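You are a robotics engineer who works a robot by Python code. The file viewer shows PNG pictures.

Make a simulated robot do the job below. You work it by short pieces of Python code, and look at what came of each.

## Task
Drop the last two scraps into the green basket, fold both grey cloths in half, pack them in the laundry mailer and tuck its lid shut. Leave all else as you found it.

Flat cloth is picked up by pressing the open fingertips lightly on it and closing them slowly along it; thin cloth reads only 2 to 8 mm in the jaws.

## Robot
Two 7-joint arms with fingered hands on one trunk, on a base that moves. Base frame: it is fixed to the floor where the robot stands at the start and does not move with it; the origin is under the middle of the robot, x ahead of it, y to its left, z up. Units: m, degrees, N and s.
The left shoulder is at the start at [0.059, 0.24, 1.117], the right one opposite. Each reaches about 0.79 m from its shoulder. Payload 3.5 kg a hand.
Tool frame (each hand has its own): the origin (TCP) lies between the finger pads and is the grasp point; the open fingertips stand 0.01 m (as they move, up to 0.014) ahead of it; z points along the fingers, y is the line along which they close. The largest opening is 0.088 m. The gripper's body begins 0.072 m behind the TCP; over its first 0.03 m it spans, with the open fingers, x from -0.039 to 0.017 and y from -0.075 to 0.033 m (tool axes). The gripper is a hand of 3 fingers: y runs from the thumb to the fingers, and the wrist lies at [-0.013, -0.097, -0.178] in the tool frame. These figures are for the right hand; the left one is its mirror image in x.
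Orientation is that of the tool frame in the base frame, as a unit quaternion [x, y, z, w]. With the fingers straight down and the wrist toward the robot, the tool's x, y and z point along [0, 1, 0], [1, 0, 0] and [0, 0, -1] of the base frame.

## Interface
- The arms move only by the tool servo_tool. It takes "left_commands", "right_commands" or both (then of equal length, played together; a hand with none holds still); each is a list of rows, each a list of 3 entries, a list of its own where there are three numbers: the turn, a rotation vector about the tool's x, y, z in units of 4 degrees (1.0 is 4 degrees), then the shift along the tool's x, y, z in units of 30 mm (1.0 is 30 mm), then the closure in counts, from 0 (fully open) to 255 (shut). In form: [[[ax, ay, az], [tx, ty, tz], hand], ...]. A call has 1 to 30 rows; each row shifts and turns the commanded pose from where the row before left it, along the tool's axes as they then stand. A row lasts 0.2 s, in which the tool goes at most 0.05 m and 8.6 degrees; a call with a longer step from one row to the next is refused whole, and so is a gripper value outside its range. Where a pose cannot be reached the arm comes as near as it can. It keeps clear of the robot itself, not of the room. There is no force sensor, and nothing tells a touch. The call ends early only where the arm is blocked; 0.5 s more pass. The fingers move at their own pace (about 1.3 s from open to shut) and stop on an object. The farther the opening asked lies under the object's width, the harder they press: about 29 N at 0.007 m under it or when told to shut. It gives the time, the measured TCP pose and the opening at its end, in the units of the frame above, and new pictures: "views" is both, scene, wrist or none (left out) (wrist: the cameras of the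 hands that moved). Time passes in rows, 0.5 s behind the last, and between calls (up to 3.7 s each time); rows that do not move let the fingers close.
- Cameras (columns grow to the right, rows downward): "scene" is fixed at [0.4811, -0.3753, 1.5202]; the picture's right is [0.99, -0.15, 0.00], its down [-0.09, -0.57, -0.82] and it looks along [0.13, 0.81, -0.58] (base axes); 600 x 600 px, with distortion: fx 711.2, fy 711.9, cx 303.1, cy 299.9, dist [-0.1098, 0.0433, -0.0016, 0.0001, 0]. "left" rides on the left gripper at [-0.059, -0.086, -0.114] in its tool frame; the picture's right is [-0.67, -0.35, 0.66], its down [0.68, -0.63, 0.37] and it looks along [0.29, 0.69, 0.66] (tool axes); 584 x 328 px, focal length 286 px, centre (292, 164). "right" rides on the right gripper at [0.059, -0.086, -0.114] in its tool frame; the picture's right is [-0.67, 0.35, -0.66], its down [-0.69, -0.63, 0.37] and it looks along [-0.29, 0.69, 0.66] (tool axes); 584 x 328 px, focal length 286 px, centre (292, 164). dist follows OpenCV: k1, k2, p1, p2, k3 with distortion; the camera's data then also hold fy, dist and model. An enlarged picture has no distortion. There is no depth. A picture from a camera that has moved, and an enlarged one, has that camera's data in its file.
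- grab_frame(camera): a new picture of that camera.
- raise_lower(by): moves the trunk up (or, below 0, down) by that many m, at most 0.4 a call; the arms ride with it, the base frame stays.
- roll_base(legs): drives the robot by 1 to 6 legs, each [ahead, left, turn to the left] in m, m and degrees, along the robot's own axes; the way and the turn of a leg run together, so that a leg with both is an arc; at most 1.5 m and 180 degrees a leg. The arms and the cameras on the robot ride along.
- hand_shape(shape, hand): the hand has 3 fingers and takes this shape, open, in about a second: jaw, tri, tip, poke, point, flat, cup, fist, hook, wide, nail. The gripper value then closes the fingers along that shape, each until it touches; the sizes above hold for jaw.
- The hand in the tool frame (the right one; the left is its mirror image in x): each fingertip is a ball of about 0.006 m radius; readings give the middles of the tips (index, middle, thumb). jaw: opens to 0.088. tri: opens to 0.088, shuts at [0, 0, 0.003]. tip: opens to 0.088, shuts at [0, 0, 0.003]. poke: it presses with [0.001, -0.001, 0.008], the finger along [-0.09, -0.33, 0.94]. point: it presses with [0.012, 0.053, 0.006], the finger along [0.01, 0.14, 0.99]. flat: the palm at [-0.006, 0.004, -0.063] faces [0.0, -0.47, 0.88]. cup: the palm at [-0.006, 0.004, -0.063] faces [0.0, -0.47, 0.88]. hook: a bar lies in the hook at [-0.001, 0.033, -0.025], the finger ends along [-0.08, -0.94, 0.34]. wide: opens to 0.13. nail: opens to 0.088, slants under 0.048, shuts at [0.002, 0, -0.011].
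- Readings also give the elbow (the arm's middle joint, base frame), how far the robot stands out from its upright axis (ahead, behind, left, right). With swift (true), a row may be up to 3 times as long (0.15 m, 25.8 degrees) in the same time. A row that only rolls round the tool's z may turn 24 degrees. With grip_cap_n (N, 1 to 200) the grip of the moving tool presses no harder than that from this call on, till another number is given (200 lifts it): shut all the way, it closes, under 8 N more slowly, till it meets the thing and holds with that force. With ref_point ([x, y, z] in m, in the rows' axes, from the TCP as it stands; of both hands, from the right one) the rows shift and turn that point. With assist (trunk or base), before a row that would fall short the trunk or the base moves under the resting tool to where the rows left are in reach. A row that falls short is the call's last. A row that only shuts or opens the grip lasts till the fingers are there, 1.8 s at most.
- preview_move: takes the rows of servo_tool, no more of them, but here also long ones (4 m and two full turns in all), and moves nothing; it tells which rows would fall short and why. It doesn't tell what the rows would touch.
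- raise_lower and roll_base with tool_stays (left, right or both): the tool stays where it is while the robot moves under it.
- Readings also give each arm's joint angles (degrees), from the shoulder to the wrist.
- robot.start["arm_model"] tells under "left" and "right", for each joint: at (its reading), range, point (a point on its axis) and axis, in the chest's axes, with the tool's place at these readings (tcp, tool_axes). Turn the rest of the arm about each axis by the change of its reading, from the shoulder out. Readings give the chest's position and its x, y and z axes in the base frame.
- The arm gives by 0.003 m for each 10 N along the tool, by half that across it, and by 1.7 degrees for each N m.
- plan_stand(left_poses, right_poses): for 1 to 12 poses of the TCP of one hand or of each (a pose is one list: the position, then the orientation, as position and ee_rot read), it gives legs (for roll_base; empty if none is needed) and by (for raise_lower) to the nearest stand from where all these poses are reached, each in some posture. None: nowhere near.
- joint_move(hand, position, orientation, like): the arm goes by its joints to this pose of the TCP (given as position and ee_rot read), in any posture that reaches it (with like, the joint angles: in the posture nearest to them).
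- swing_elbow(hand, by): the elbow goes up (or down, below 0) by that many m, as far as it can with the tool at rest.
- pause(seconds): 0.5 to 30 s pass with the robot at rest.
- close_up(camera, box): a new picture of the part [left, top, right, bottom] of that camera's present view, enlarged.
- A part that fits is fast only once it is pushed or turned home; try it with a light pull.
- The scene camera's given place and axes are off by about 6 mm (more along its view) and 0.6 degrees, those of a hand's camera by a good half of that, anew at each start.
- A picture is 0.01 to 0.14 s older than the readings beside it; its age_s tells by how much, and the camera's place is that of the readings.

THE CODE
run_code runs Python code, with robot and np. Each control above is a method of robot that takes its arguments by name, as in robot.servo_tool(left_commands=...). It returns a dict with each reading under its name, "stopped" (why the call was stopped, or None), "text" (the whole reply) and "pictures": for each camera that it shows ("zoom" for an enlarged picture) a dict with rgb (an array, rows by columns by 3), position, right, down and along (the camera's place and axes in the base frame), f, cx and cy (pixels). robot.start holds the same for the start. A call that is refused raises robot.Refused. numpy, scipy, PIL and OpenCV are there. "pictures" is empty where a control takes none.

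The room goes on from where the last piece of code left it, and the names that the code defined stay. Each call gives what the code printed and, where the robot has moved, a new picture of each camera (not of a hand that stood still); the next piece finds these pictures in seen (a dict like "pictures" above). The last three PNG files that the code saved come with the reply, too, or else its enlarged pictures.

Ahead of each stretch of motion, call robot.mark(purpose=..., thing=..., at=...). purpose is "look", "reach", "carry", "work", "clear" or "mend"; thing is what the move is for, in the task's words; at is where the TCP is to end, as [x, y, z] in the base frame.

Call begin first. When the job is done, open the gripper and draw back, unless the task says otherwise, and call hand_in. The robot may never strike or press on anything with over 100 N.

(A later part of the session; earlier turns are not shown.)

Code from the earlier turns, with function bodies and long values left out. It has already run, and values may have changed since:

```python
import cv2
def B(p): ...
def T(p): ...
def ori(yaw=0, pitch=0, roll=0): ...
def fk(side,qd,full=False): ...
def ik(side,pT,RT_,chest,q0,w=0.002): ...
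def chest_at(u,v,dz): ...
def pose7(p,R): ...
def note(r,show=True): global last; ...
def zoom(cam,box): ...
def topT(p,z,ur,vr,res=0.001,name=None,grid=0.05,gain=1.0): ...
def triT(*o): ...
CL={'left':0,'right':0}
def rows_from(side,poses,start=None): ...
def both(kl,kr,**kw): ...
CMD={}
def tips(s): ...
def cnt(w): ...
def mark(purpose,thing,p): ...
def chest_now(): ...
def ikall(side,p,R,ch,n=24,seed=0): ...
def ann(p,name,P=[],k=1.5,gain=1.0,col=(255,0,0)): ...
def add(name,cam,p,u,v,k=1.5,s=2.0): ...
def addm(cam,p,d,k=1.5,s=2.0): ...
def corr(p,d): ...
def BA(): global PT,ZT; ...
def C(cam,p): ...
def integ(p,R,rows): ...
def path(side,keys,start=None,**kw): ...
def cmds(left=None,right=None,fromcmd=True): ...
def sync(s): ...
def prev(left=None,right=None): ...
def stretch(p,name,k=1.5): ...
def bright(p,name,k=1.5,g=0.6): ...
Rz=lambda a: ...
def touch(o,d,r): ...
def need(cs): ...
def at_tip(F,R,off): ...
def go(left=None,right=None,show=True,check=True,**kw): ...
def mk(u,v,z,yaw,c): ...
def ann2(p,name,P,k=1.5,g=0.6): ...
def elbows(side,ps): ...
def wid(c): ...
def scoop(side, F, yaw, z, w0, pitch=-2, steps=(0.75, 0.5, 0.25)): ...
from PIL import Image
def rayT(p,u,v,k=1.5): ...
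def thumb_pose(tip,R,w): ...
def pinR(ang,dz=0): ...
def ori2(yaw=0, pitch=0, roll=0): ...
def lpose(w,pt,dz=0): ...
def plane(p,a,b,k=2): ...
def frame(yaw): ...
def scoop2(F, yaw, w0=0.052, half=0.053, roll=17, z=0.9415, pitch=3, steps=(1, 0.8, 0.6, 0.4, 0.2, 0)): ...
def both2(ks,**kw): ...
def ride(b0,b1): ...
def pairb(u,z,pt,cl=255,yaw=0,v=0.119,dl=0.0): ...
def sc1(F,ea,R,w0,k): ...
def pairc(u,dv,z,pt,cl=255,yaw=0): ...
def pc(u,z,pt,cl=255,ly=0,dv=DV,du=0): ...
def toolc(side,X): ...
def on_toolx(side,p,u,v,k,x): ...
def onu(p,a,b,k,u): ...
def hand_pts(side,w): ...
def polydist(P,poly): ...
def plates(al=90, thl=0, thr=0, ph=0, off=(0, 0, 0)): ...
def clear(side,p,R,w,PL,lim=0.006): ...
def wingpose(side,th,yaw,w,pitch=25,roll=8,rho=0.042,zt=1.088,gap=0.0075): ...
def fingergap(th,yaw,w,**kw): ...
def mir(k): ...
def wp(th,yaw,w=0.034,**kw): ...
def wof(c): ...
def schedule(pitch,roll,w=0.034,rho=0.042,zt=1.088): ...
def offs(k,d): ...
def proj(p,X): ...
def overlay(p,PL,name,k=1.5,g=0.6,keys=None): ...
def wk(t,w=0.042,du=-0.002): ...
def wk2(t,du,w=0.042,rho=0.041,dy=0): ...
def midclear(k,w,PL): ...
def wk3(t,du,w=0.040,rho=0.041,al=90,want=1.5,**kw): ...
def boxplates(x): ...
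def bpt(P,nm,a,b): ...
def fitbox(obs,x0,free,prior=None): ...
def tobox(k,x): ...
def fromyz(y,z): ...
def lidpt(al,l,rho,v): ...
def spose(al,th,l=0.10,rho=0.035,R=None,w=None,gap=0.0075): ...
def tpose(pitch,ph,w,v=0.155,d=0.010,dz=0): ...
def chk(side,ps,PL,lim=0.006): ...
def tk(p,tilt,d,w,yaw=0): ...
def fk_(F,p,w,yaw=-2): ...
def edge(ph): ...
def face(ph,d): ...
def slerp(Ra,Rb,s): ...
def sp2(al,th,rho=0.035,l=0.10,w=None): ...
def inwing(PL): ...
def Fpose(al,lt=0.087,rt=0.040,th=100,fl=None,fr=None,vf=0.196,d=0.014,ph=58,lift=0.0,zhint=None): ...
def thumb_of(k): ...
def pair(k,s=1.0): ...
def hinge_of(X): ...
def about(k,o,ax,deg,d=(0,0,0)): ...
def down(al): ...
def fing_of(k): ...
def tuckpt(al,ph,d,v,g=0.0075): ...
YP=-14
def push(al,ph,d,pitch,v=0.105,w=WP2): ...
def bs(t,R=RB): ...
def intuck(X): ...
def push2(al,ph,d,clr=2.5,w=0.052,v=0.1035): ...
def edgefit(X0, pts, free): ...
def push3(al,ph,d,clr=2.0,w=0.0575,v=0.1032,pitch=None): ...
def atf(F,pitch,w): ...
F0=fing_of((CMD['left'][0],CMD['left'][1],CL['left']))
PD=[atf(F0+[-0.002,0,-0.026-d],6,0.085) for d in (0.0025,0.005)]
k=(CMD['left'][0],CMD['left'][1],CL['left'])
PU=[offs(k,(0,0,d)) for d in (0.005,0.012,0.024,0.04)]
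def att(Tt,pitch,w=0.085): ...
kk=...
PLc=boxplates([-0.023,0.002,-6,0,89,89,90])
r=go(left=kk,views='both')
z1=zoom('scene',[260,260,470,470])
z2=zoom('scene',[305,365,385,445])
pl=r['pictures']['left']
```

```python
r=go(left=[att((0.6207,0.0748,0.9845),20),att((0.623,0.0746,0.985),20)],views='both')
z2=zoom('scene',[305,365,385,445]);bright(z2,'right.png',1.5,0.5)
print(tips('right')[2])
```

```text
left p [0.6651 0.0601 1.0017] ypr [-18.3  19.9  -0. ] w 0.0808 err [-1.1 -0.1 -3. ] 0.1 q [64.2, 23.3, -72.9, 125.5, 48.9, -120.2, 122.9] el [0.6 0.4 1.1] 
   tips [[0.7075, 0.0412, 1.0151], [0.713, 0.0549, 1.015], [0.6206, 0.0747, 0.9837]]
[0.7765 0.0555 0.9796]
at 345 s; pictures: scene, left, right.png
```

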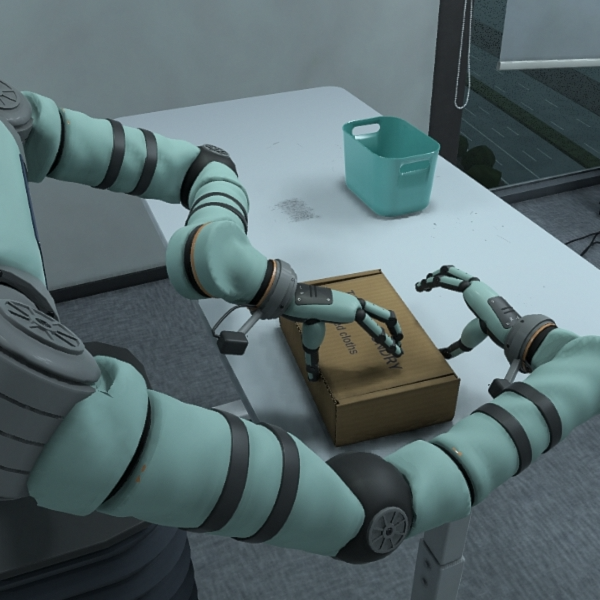

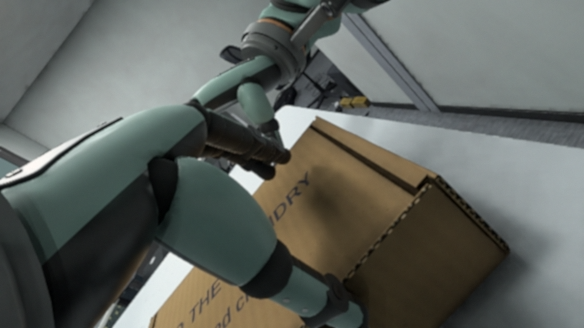

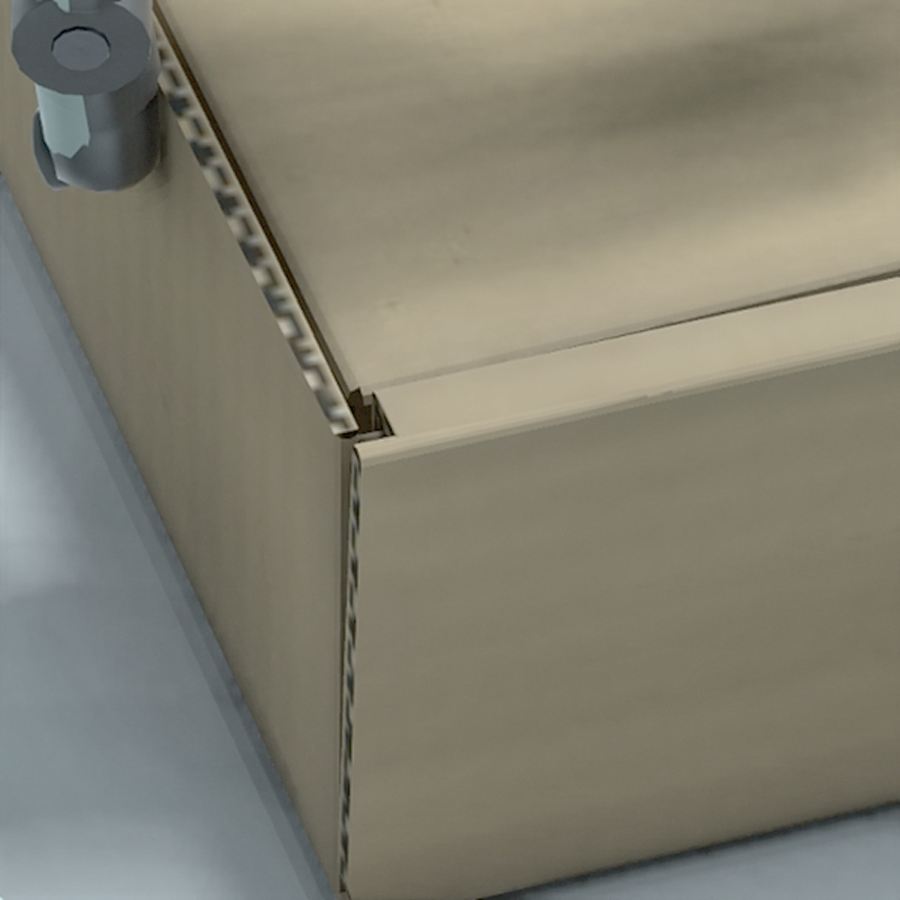

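```python
cl=(CMD['left'][0],CMD['left'][1],CL['left']);cr=(CMD['right'][0],CMD['right'][1],CL['right'])
kl=[(cl[0]+[-0.013,0.003,0.004],cl[1],0),(cl[0]+[-0.022,0.025,0.045],cl[1],0),(np.array([0.61,0.25,1.14]),ori(-25,25,0),0)]
kr=[(cr[0]+[0.012,-0.006,0.004],cr[1],cr[2]),(cr[0]+[0.012,-0.05,0.05],slerp(cr[1],ori(45,25,0),0.25),0),(np.array([0.65,-0.09,1.14]),ori(45,25,0),0)]
l0=path('left',kl[:1],v=0.008);r0=path('right',kr[:1],v=0.008,n=len(l0))
n=max(len(path('left',kl[1:],start=l0[-1],v=0.025,w=7)),len(path('right',kr[1:],start=r0[-1],v=0.025,w=7)))
pl_=l0+path('left',kl[1:],start=l0[-1],v=0.025,w=7,n=n);pr_=r0+path('right',kr[1:],start=r0[-1],v=0.025,w=7,n=n)
PLc=boxplates([-0.0165,0.002,-4.6,0,89,89,90]);o,e1,e2,_=PLc['lid'];PC={k:PLc[k] for k in ('lid','front','sl2','sr2')};PC['back']=(o*[1,1,0]+[0,0,0.929],e1,np.array([0,0,1.]),np.array([(0.0,0),(0.24,0),(0.24,0.0665),(0.0,0.0665)]))
print(len(pl_),len(pr_));chk('left',pl_,PC,0.008);chk('right',pr_,PC,0.008)
mark('clear','mailer',kl[-1][0])
r=go(pl_,pr_,views='both')
z1=zoom('scene',[260,255,475,470]);bright(z1,'a.png',1.5,0.5)
z2=zoom('scene',[325,100,455,230]);bright(z2,'right.png',1.5,0.6)
pl=r['pictures']['left'];bright(pl,'left.png',1.8,0.6)
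```

```text
16 16
left 0 [0.663 0.061 1.006] {'thb16-lid': 6.3, 'thb17-front': -0.8}
left 1 [0.656 0.062 1.008] {'thb17-front': 6.4}
right 0 [0.779 0.083 1.014] {'thb14-lid': 6.0, 'thb17-back': -0.4}
right 1 [0.785 0.08  1.016] {'thb17-back': 5.8}
Traceback (most recent call last):
  File "code216", line 11, in <module>
    r=go(pl_,pr_,views='both')
  File "code60", line 6, in go
    if 'every row is in reach' not in t: raise RuntimeError(t)
                                         ^^^^^^^^^^^^^^^^^^^^^
RuntimeError: left hand would fall short: row 9, 10, 11, 12, 13, 14, 15, 16 (row 9: joint 4 at its end (1 is at the shoulder); short by 0.007 m and 0.0 degrees; the last pose is in reach with the trunk moved by -0.2 m; with assist the robot looks for a place from which the rows are in reach)
left fingertips at the last pose, as now bent (base frame): [[0.575, 0.373, 1.157], [0.578, 0.388, 1.157], [0.488, 0.396, 1.117]]
right fingertips at the last pose, as now bent (base frame): [[0.669, 0.101, 1.153], [0.681, 0.094, 1.153], [0.635, 0.034, 1.119]]
at 345 s; pictures: scene
```

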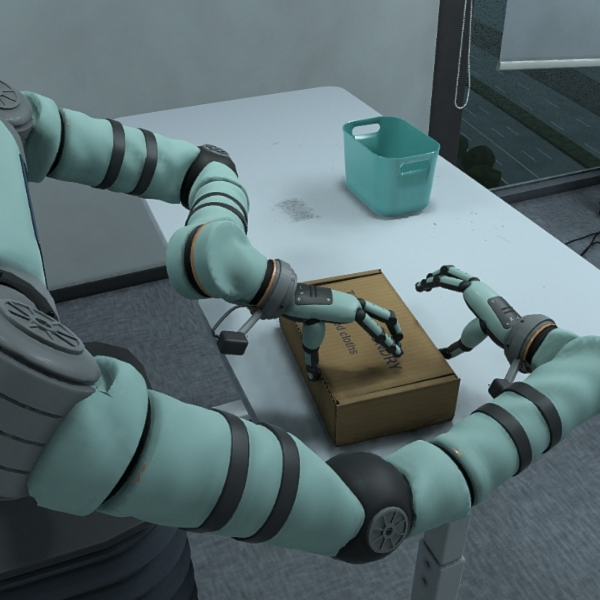

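```python
kl=[(cl[0]+[-0.013,0.003,0.004],cl[1],0),(cl[0]+[-0.012,0.02,0.045],slerp(cl[1],ori(-35,12,0),0.3),0),(np.array([0.70,0.27,1.16]),ori(-35,12,0),0)]
kr=[(cr[0]+[0.012,-0.006,0.004],cr[1],cr[2]),(cr[0]+[0.012,-0.05,0.05],slerp(cr[1],ori(60,25,0),0.25),0),(np.array([0.71,-0.09,1.15]),ori(60,25,0),0)]
l0=path('left',kl[:1],v=0.008);r0=path('right',kr[:1],v=0.008,n=len(l0))
n=max(len(path('left',kl[1:],start=l0[-1],v=0.028,w=7)),len(path('right',kr[1:],start=r0[-1],v=0.028,w=7)))
pl_=l0+path('left',kl[1:],start=l0[-1],v=0.028,w=7,n=n);pr_=r0+path('right',kr[1:],start=r0[-1],v=0.028,w=7,n=n)
print(len(pl_),len(pr_));chk('left',pl_,PC,0.008);chk('right',pr_,PC,0.008)
mark('clear','mailer',kl[-1][0])
r=go(pl_,pr_,views='both')
z1=zoom('scene',[260,255,475,470]);bright(z1,'a.png',1.5,0.5)
z2=zoom('scene',[325,100,455,230]);bright(z2,'right.png',1.5,0.6)
pl=r['pictures']['left'];bright(pl,'left.png',1.8,0.6)
```

```text
14 14
left 0 [0.663 0.061 1.006] {'thb16-lid': 6.3, 'thb17-front': -0.8}
left 1 [0.656 0.062 1.008] {'thb17-front': 6.4}
right 0 [0.779 0.083 1.014] {'thb14-lid': 6.0, 'thb17-back': -0.4}
right 1 [0.785 0.08  1.016] {'thb17-back': 5.8}
left p [0.6986 0.2721 1.1596] ypr [-34.9  12.1  -0.2] w 0.0879 err [-1.4  2.1 -0.4] 0.3 q [55.0, 69.1, -24.8, 133.7, 96.2, -87.4, 63.8] el [0.5 0.6 1.2] 
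   tips [[0.7353, 0.2406, 1.1681], [0.7456, 0.2518, 1.1667], [0.6585, 0.2999, 1.1481]]
right p [ 0.7111 -0.0904  1.1479] ypr [60.1 25.1  0.1] w 0.0827 err [ 1.1 -0.4 -2.1] 0.1 q [31.0, 48.2, 7.7, 119.2, 118.5, -94.1, 11.6] el [ 0.46 -0.33  1.06] 
   tips [[0.7297, -0.0488, 1.1672], [0.7426, -0.0539, 1.1663], [0.6895, -0.1297, 1.1254]]
at 348 s; pictures: scene, right, left, a.png, right.png, left.png
```

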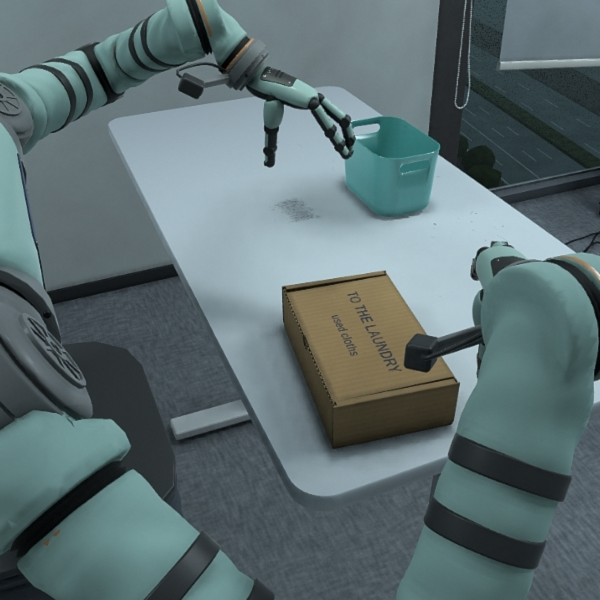

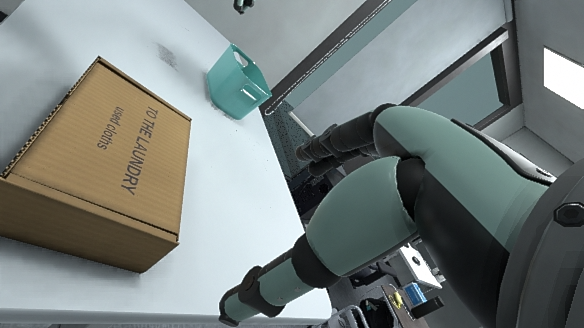

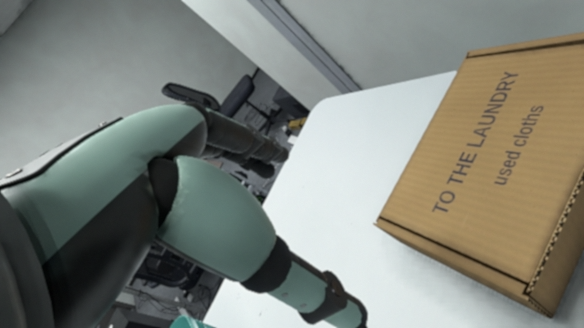

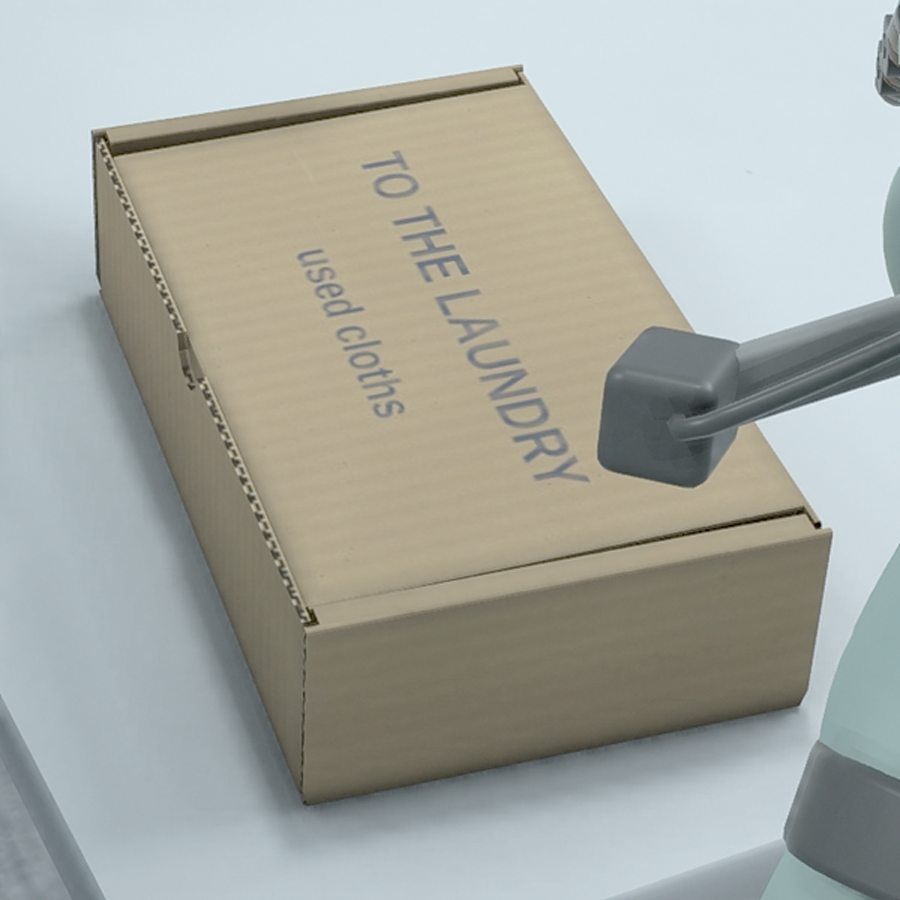

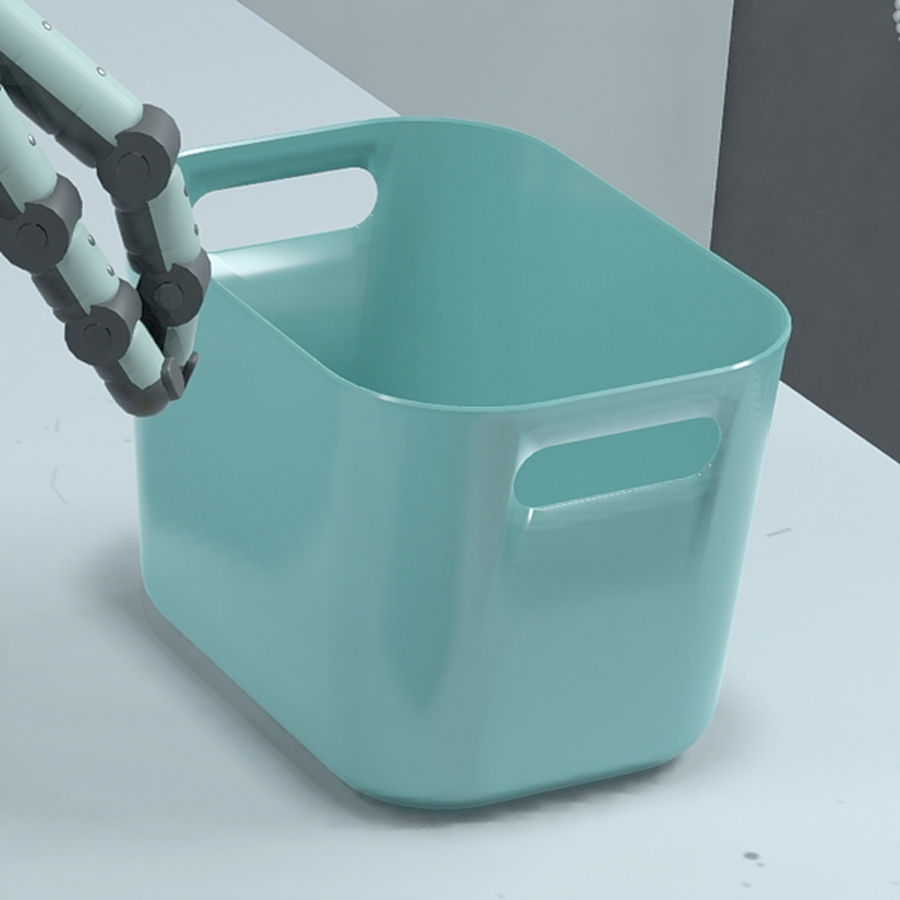

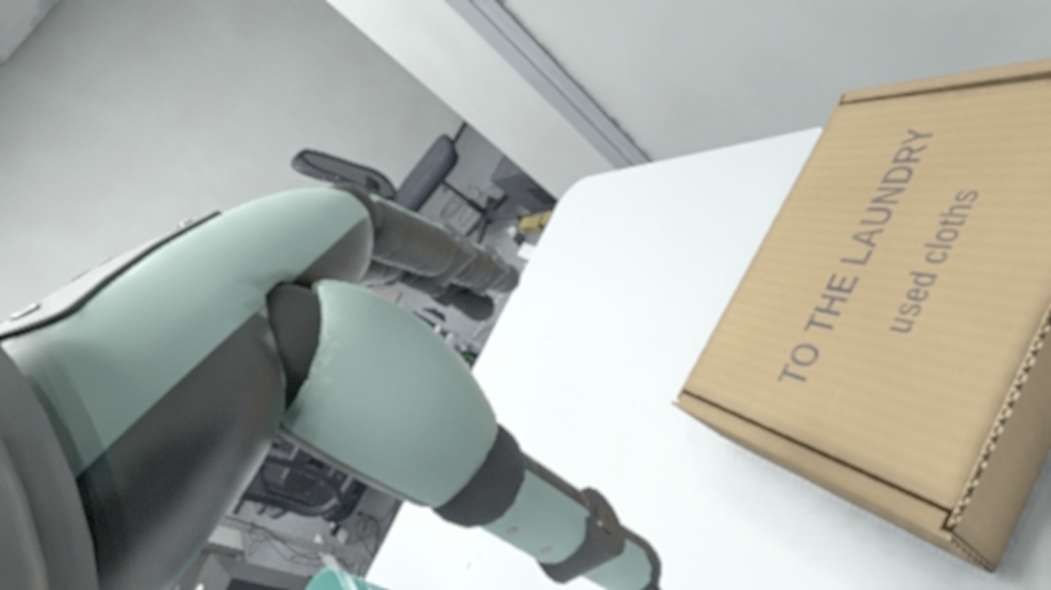

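```python
robot.pause(seconds=5)
z3=zoom('scene',[260,255,475,470]);bright(z3,'a.png',1.5,0.5)
print('mean picture change',np.abs(cv2.GaussianBlur(z3['rgb'],(7,7),0).astype(float)-cv2.GaussianBlur(z1['rgb'],(7,7),0)).mean().round(2))
obs=[(z3,93,132,1.5,'front',0.24,0.065),(z3,305,630,1.5,'front',0.003,0.065),(z3,304,803,1.5,'front',0.003,0),(z3,831,531,1.5,'sr2',0.143,0.065),(z3,522,67,1.5,'sl2',0.143,0.065)]
Xf=fitbox(obs,[-0.015,0,-6,0,89,89,90],[0,1,2])
s0=robot.start['pictures']['scene']['rgb'];s1=robot.grab_frame(camera='scene')['pictures']['scene']['rgb']
Image.fromarray(np.hstack([s0,s1])).resize((1680,840)).save('cmp.png')
```

```text
mean picture change 1.35
x [-0.0097, 0.0041, -7.901, 0.0, 89.0, 89.0, 90.0] 
res mm [[1.3, -1.1], [1.5, -0.4], [0.2, 0.6], [-2.2, 0.4], [-1.1, 0.9]]
at 353 s; pictures: scene, a.png, cmp.png
```

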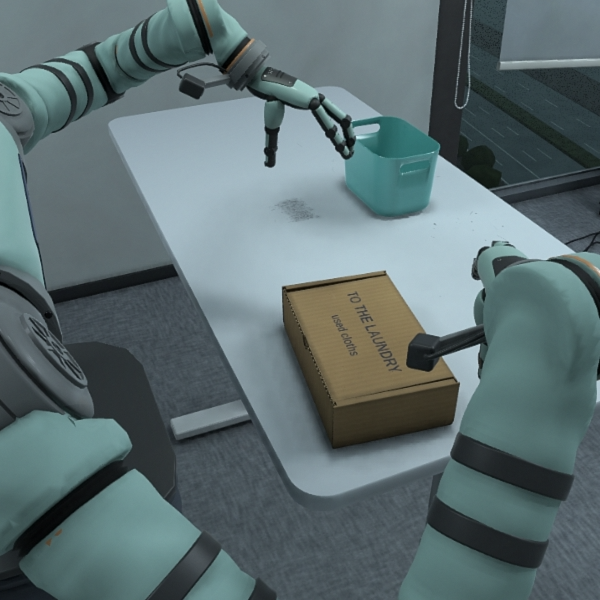

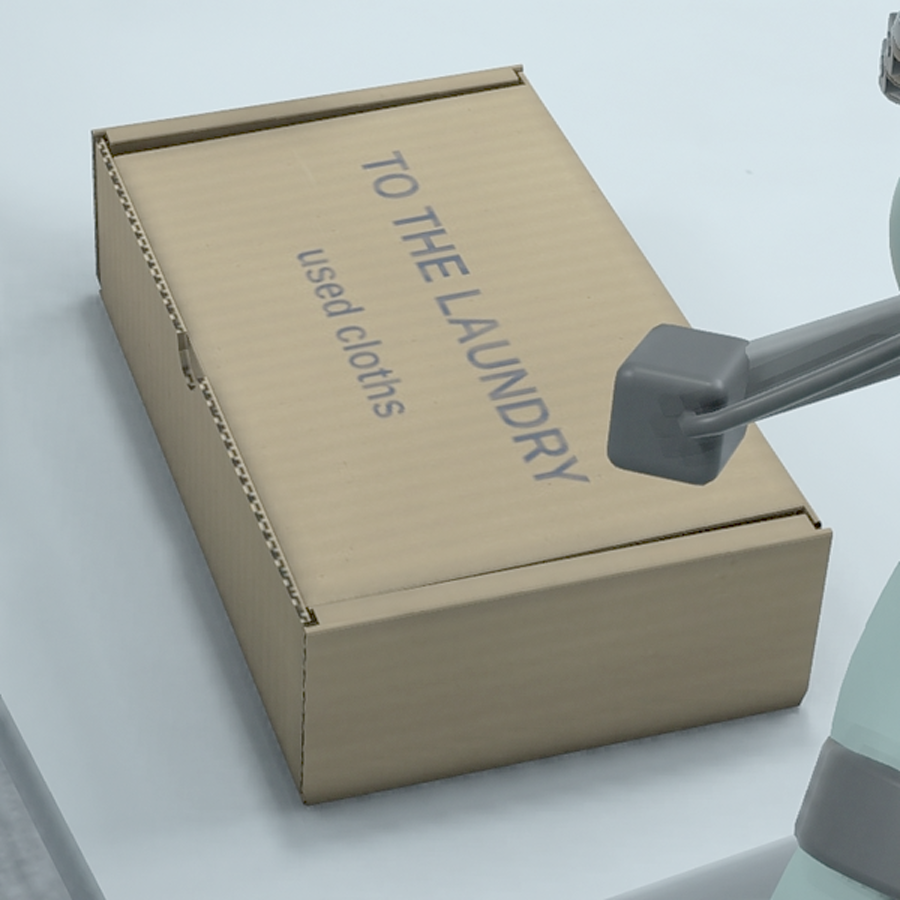

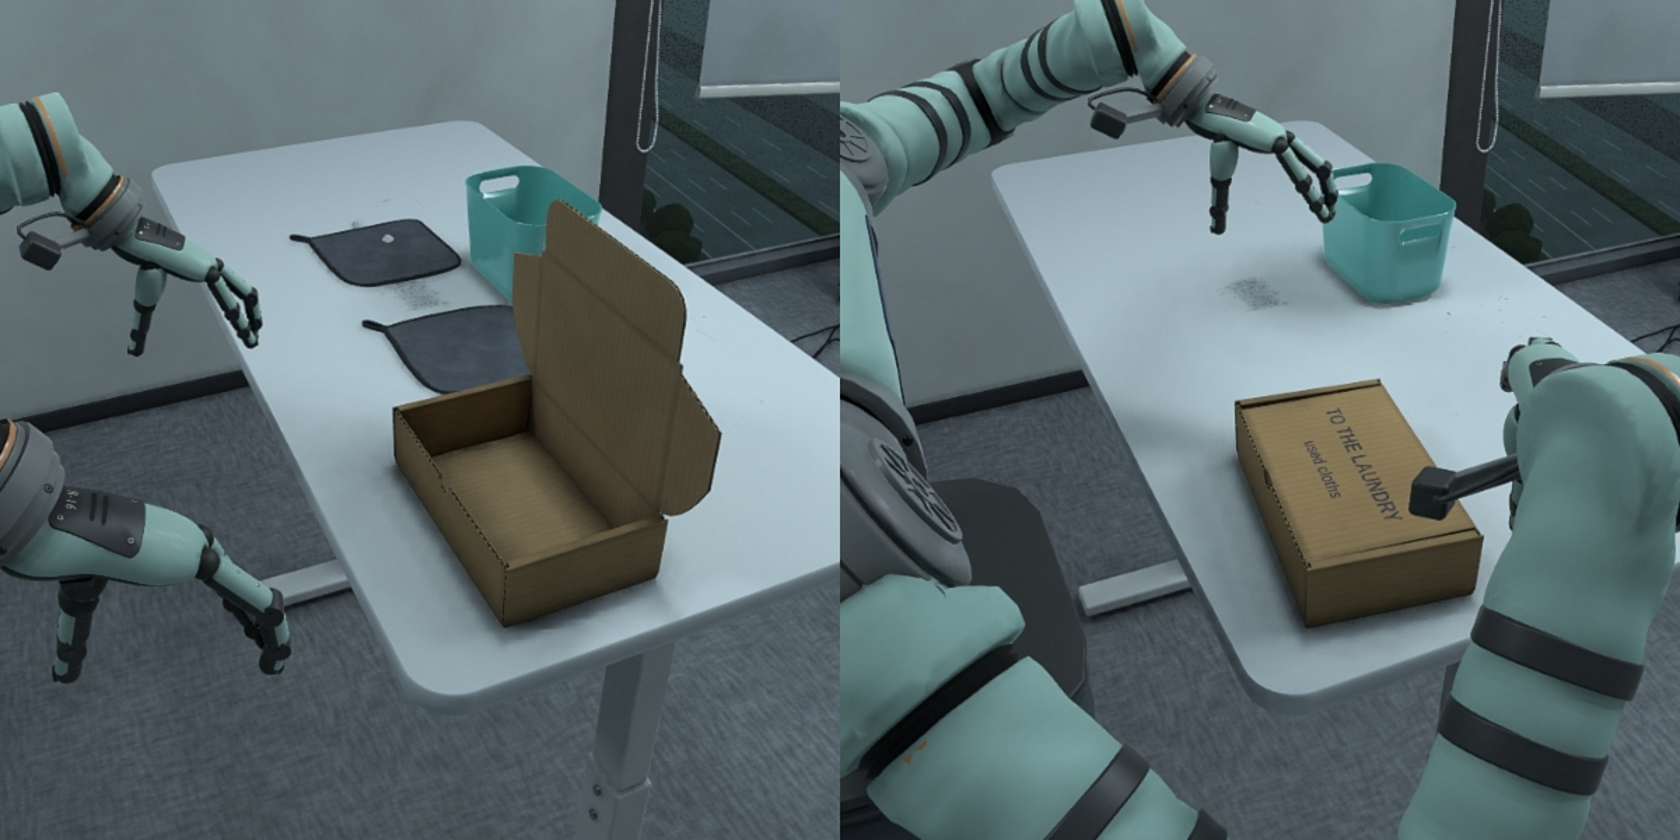

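Request:
hand_in()

```text
Handed in.
```

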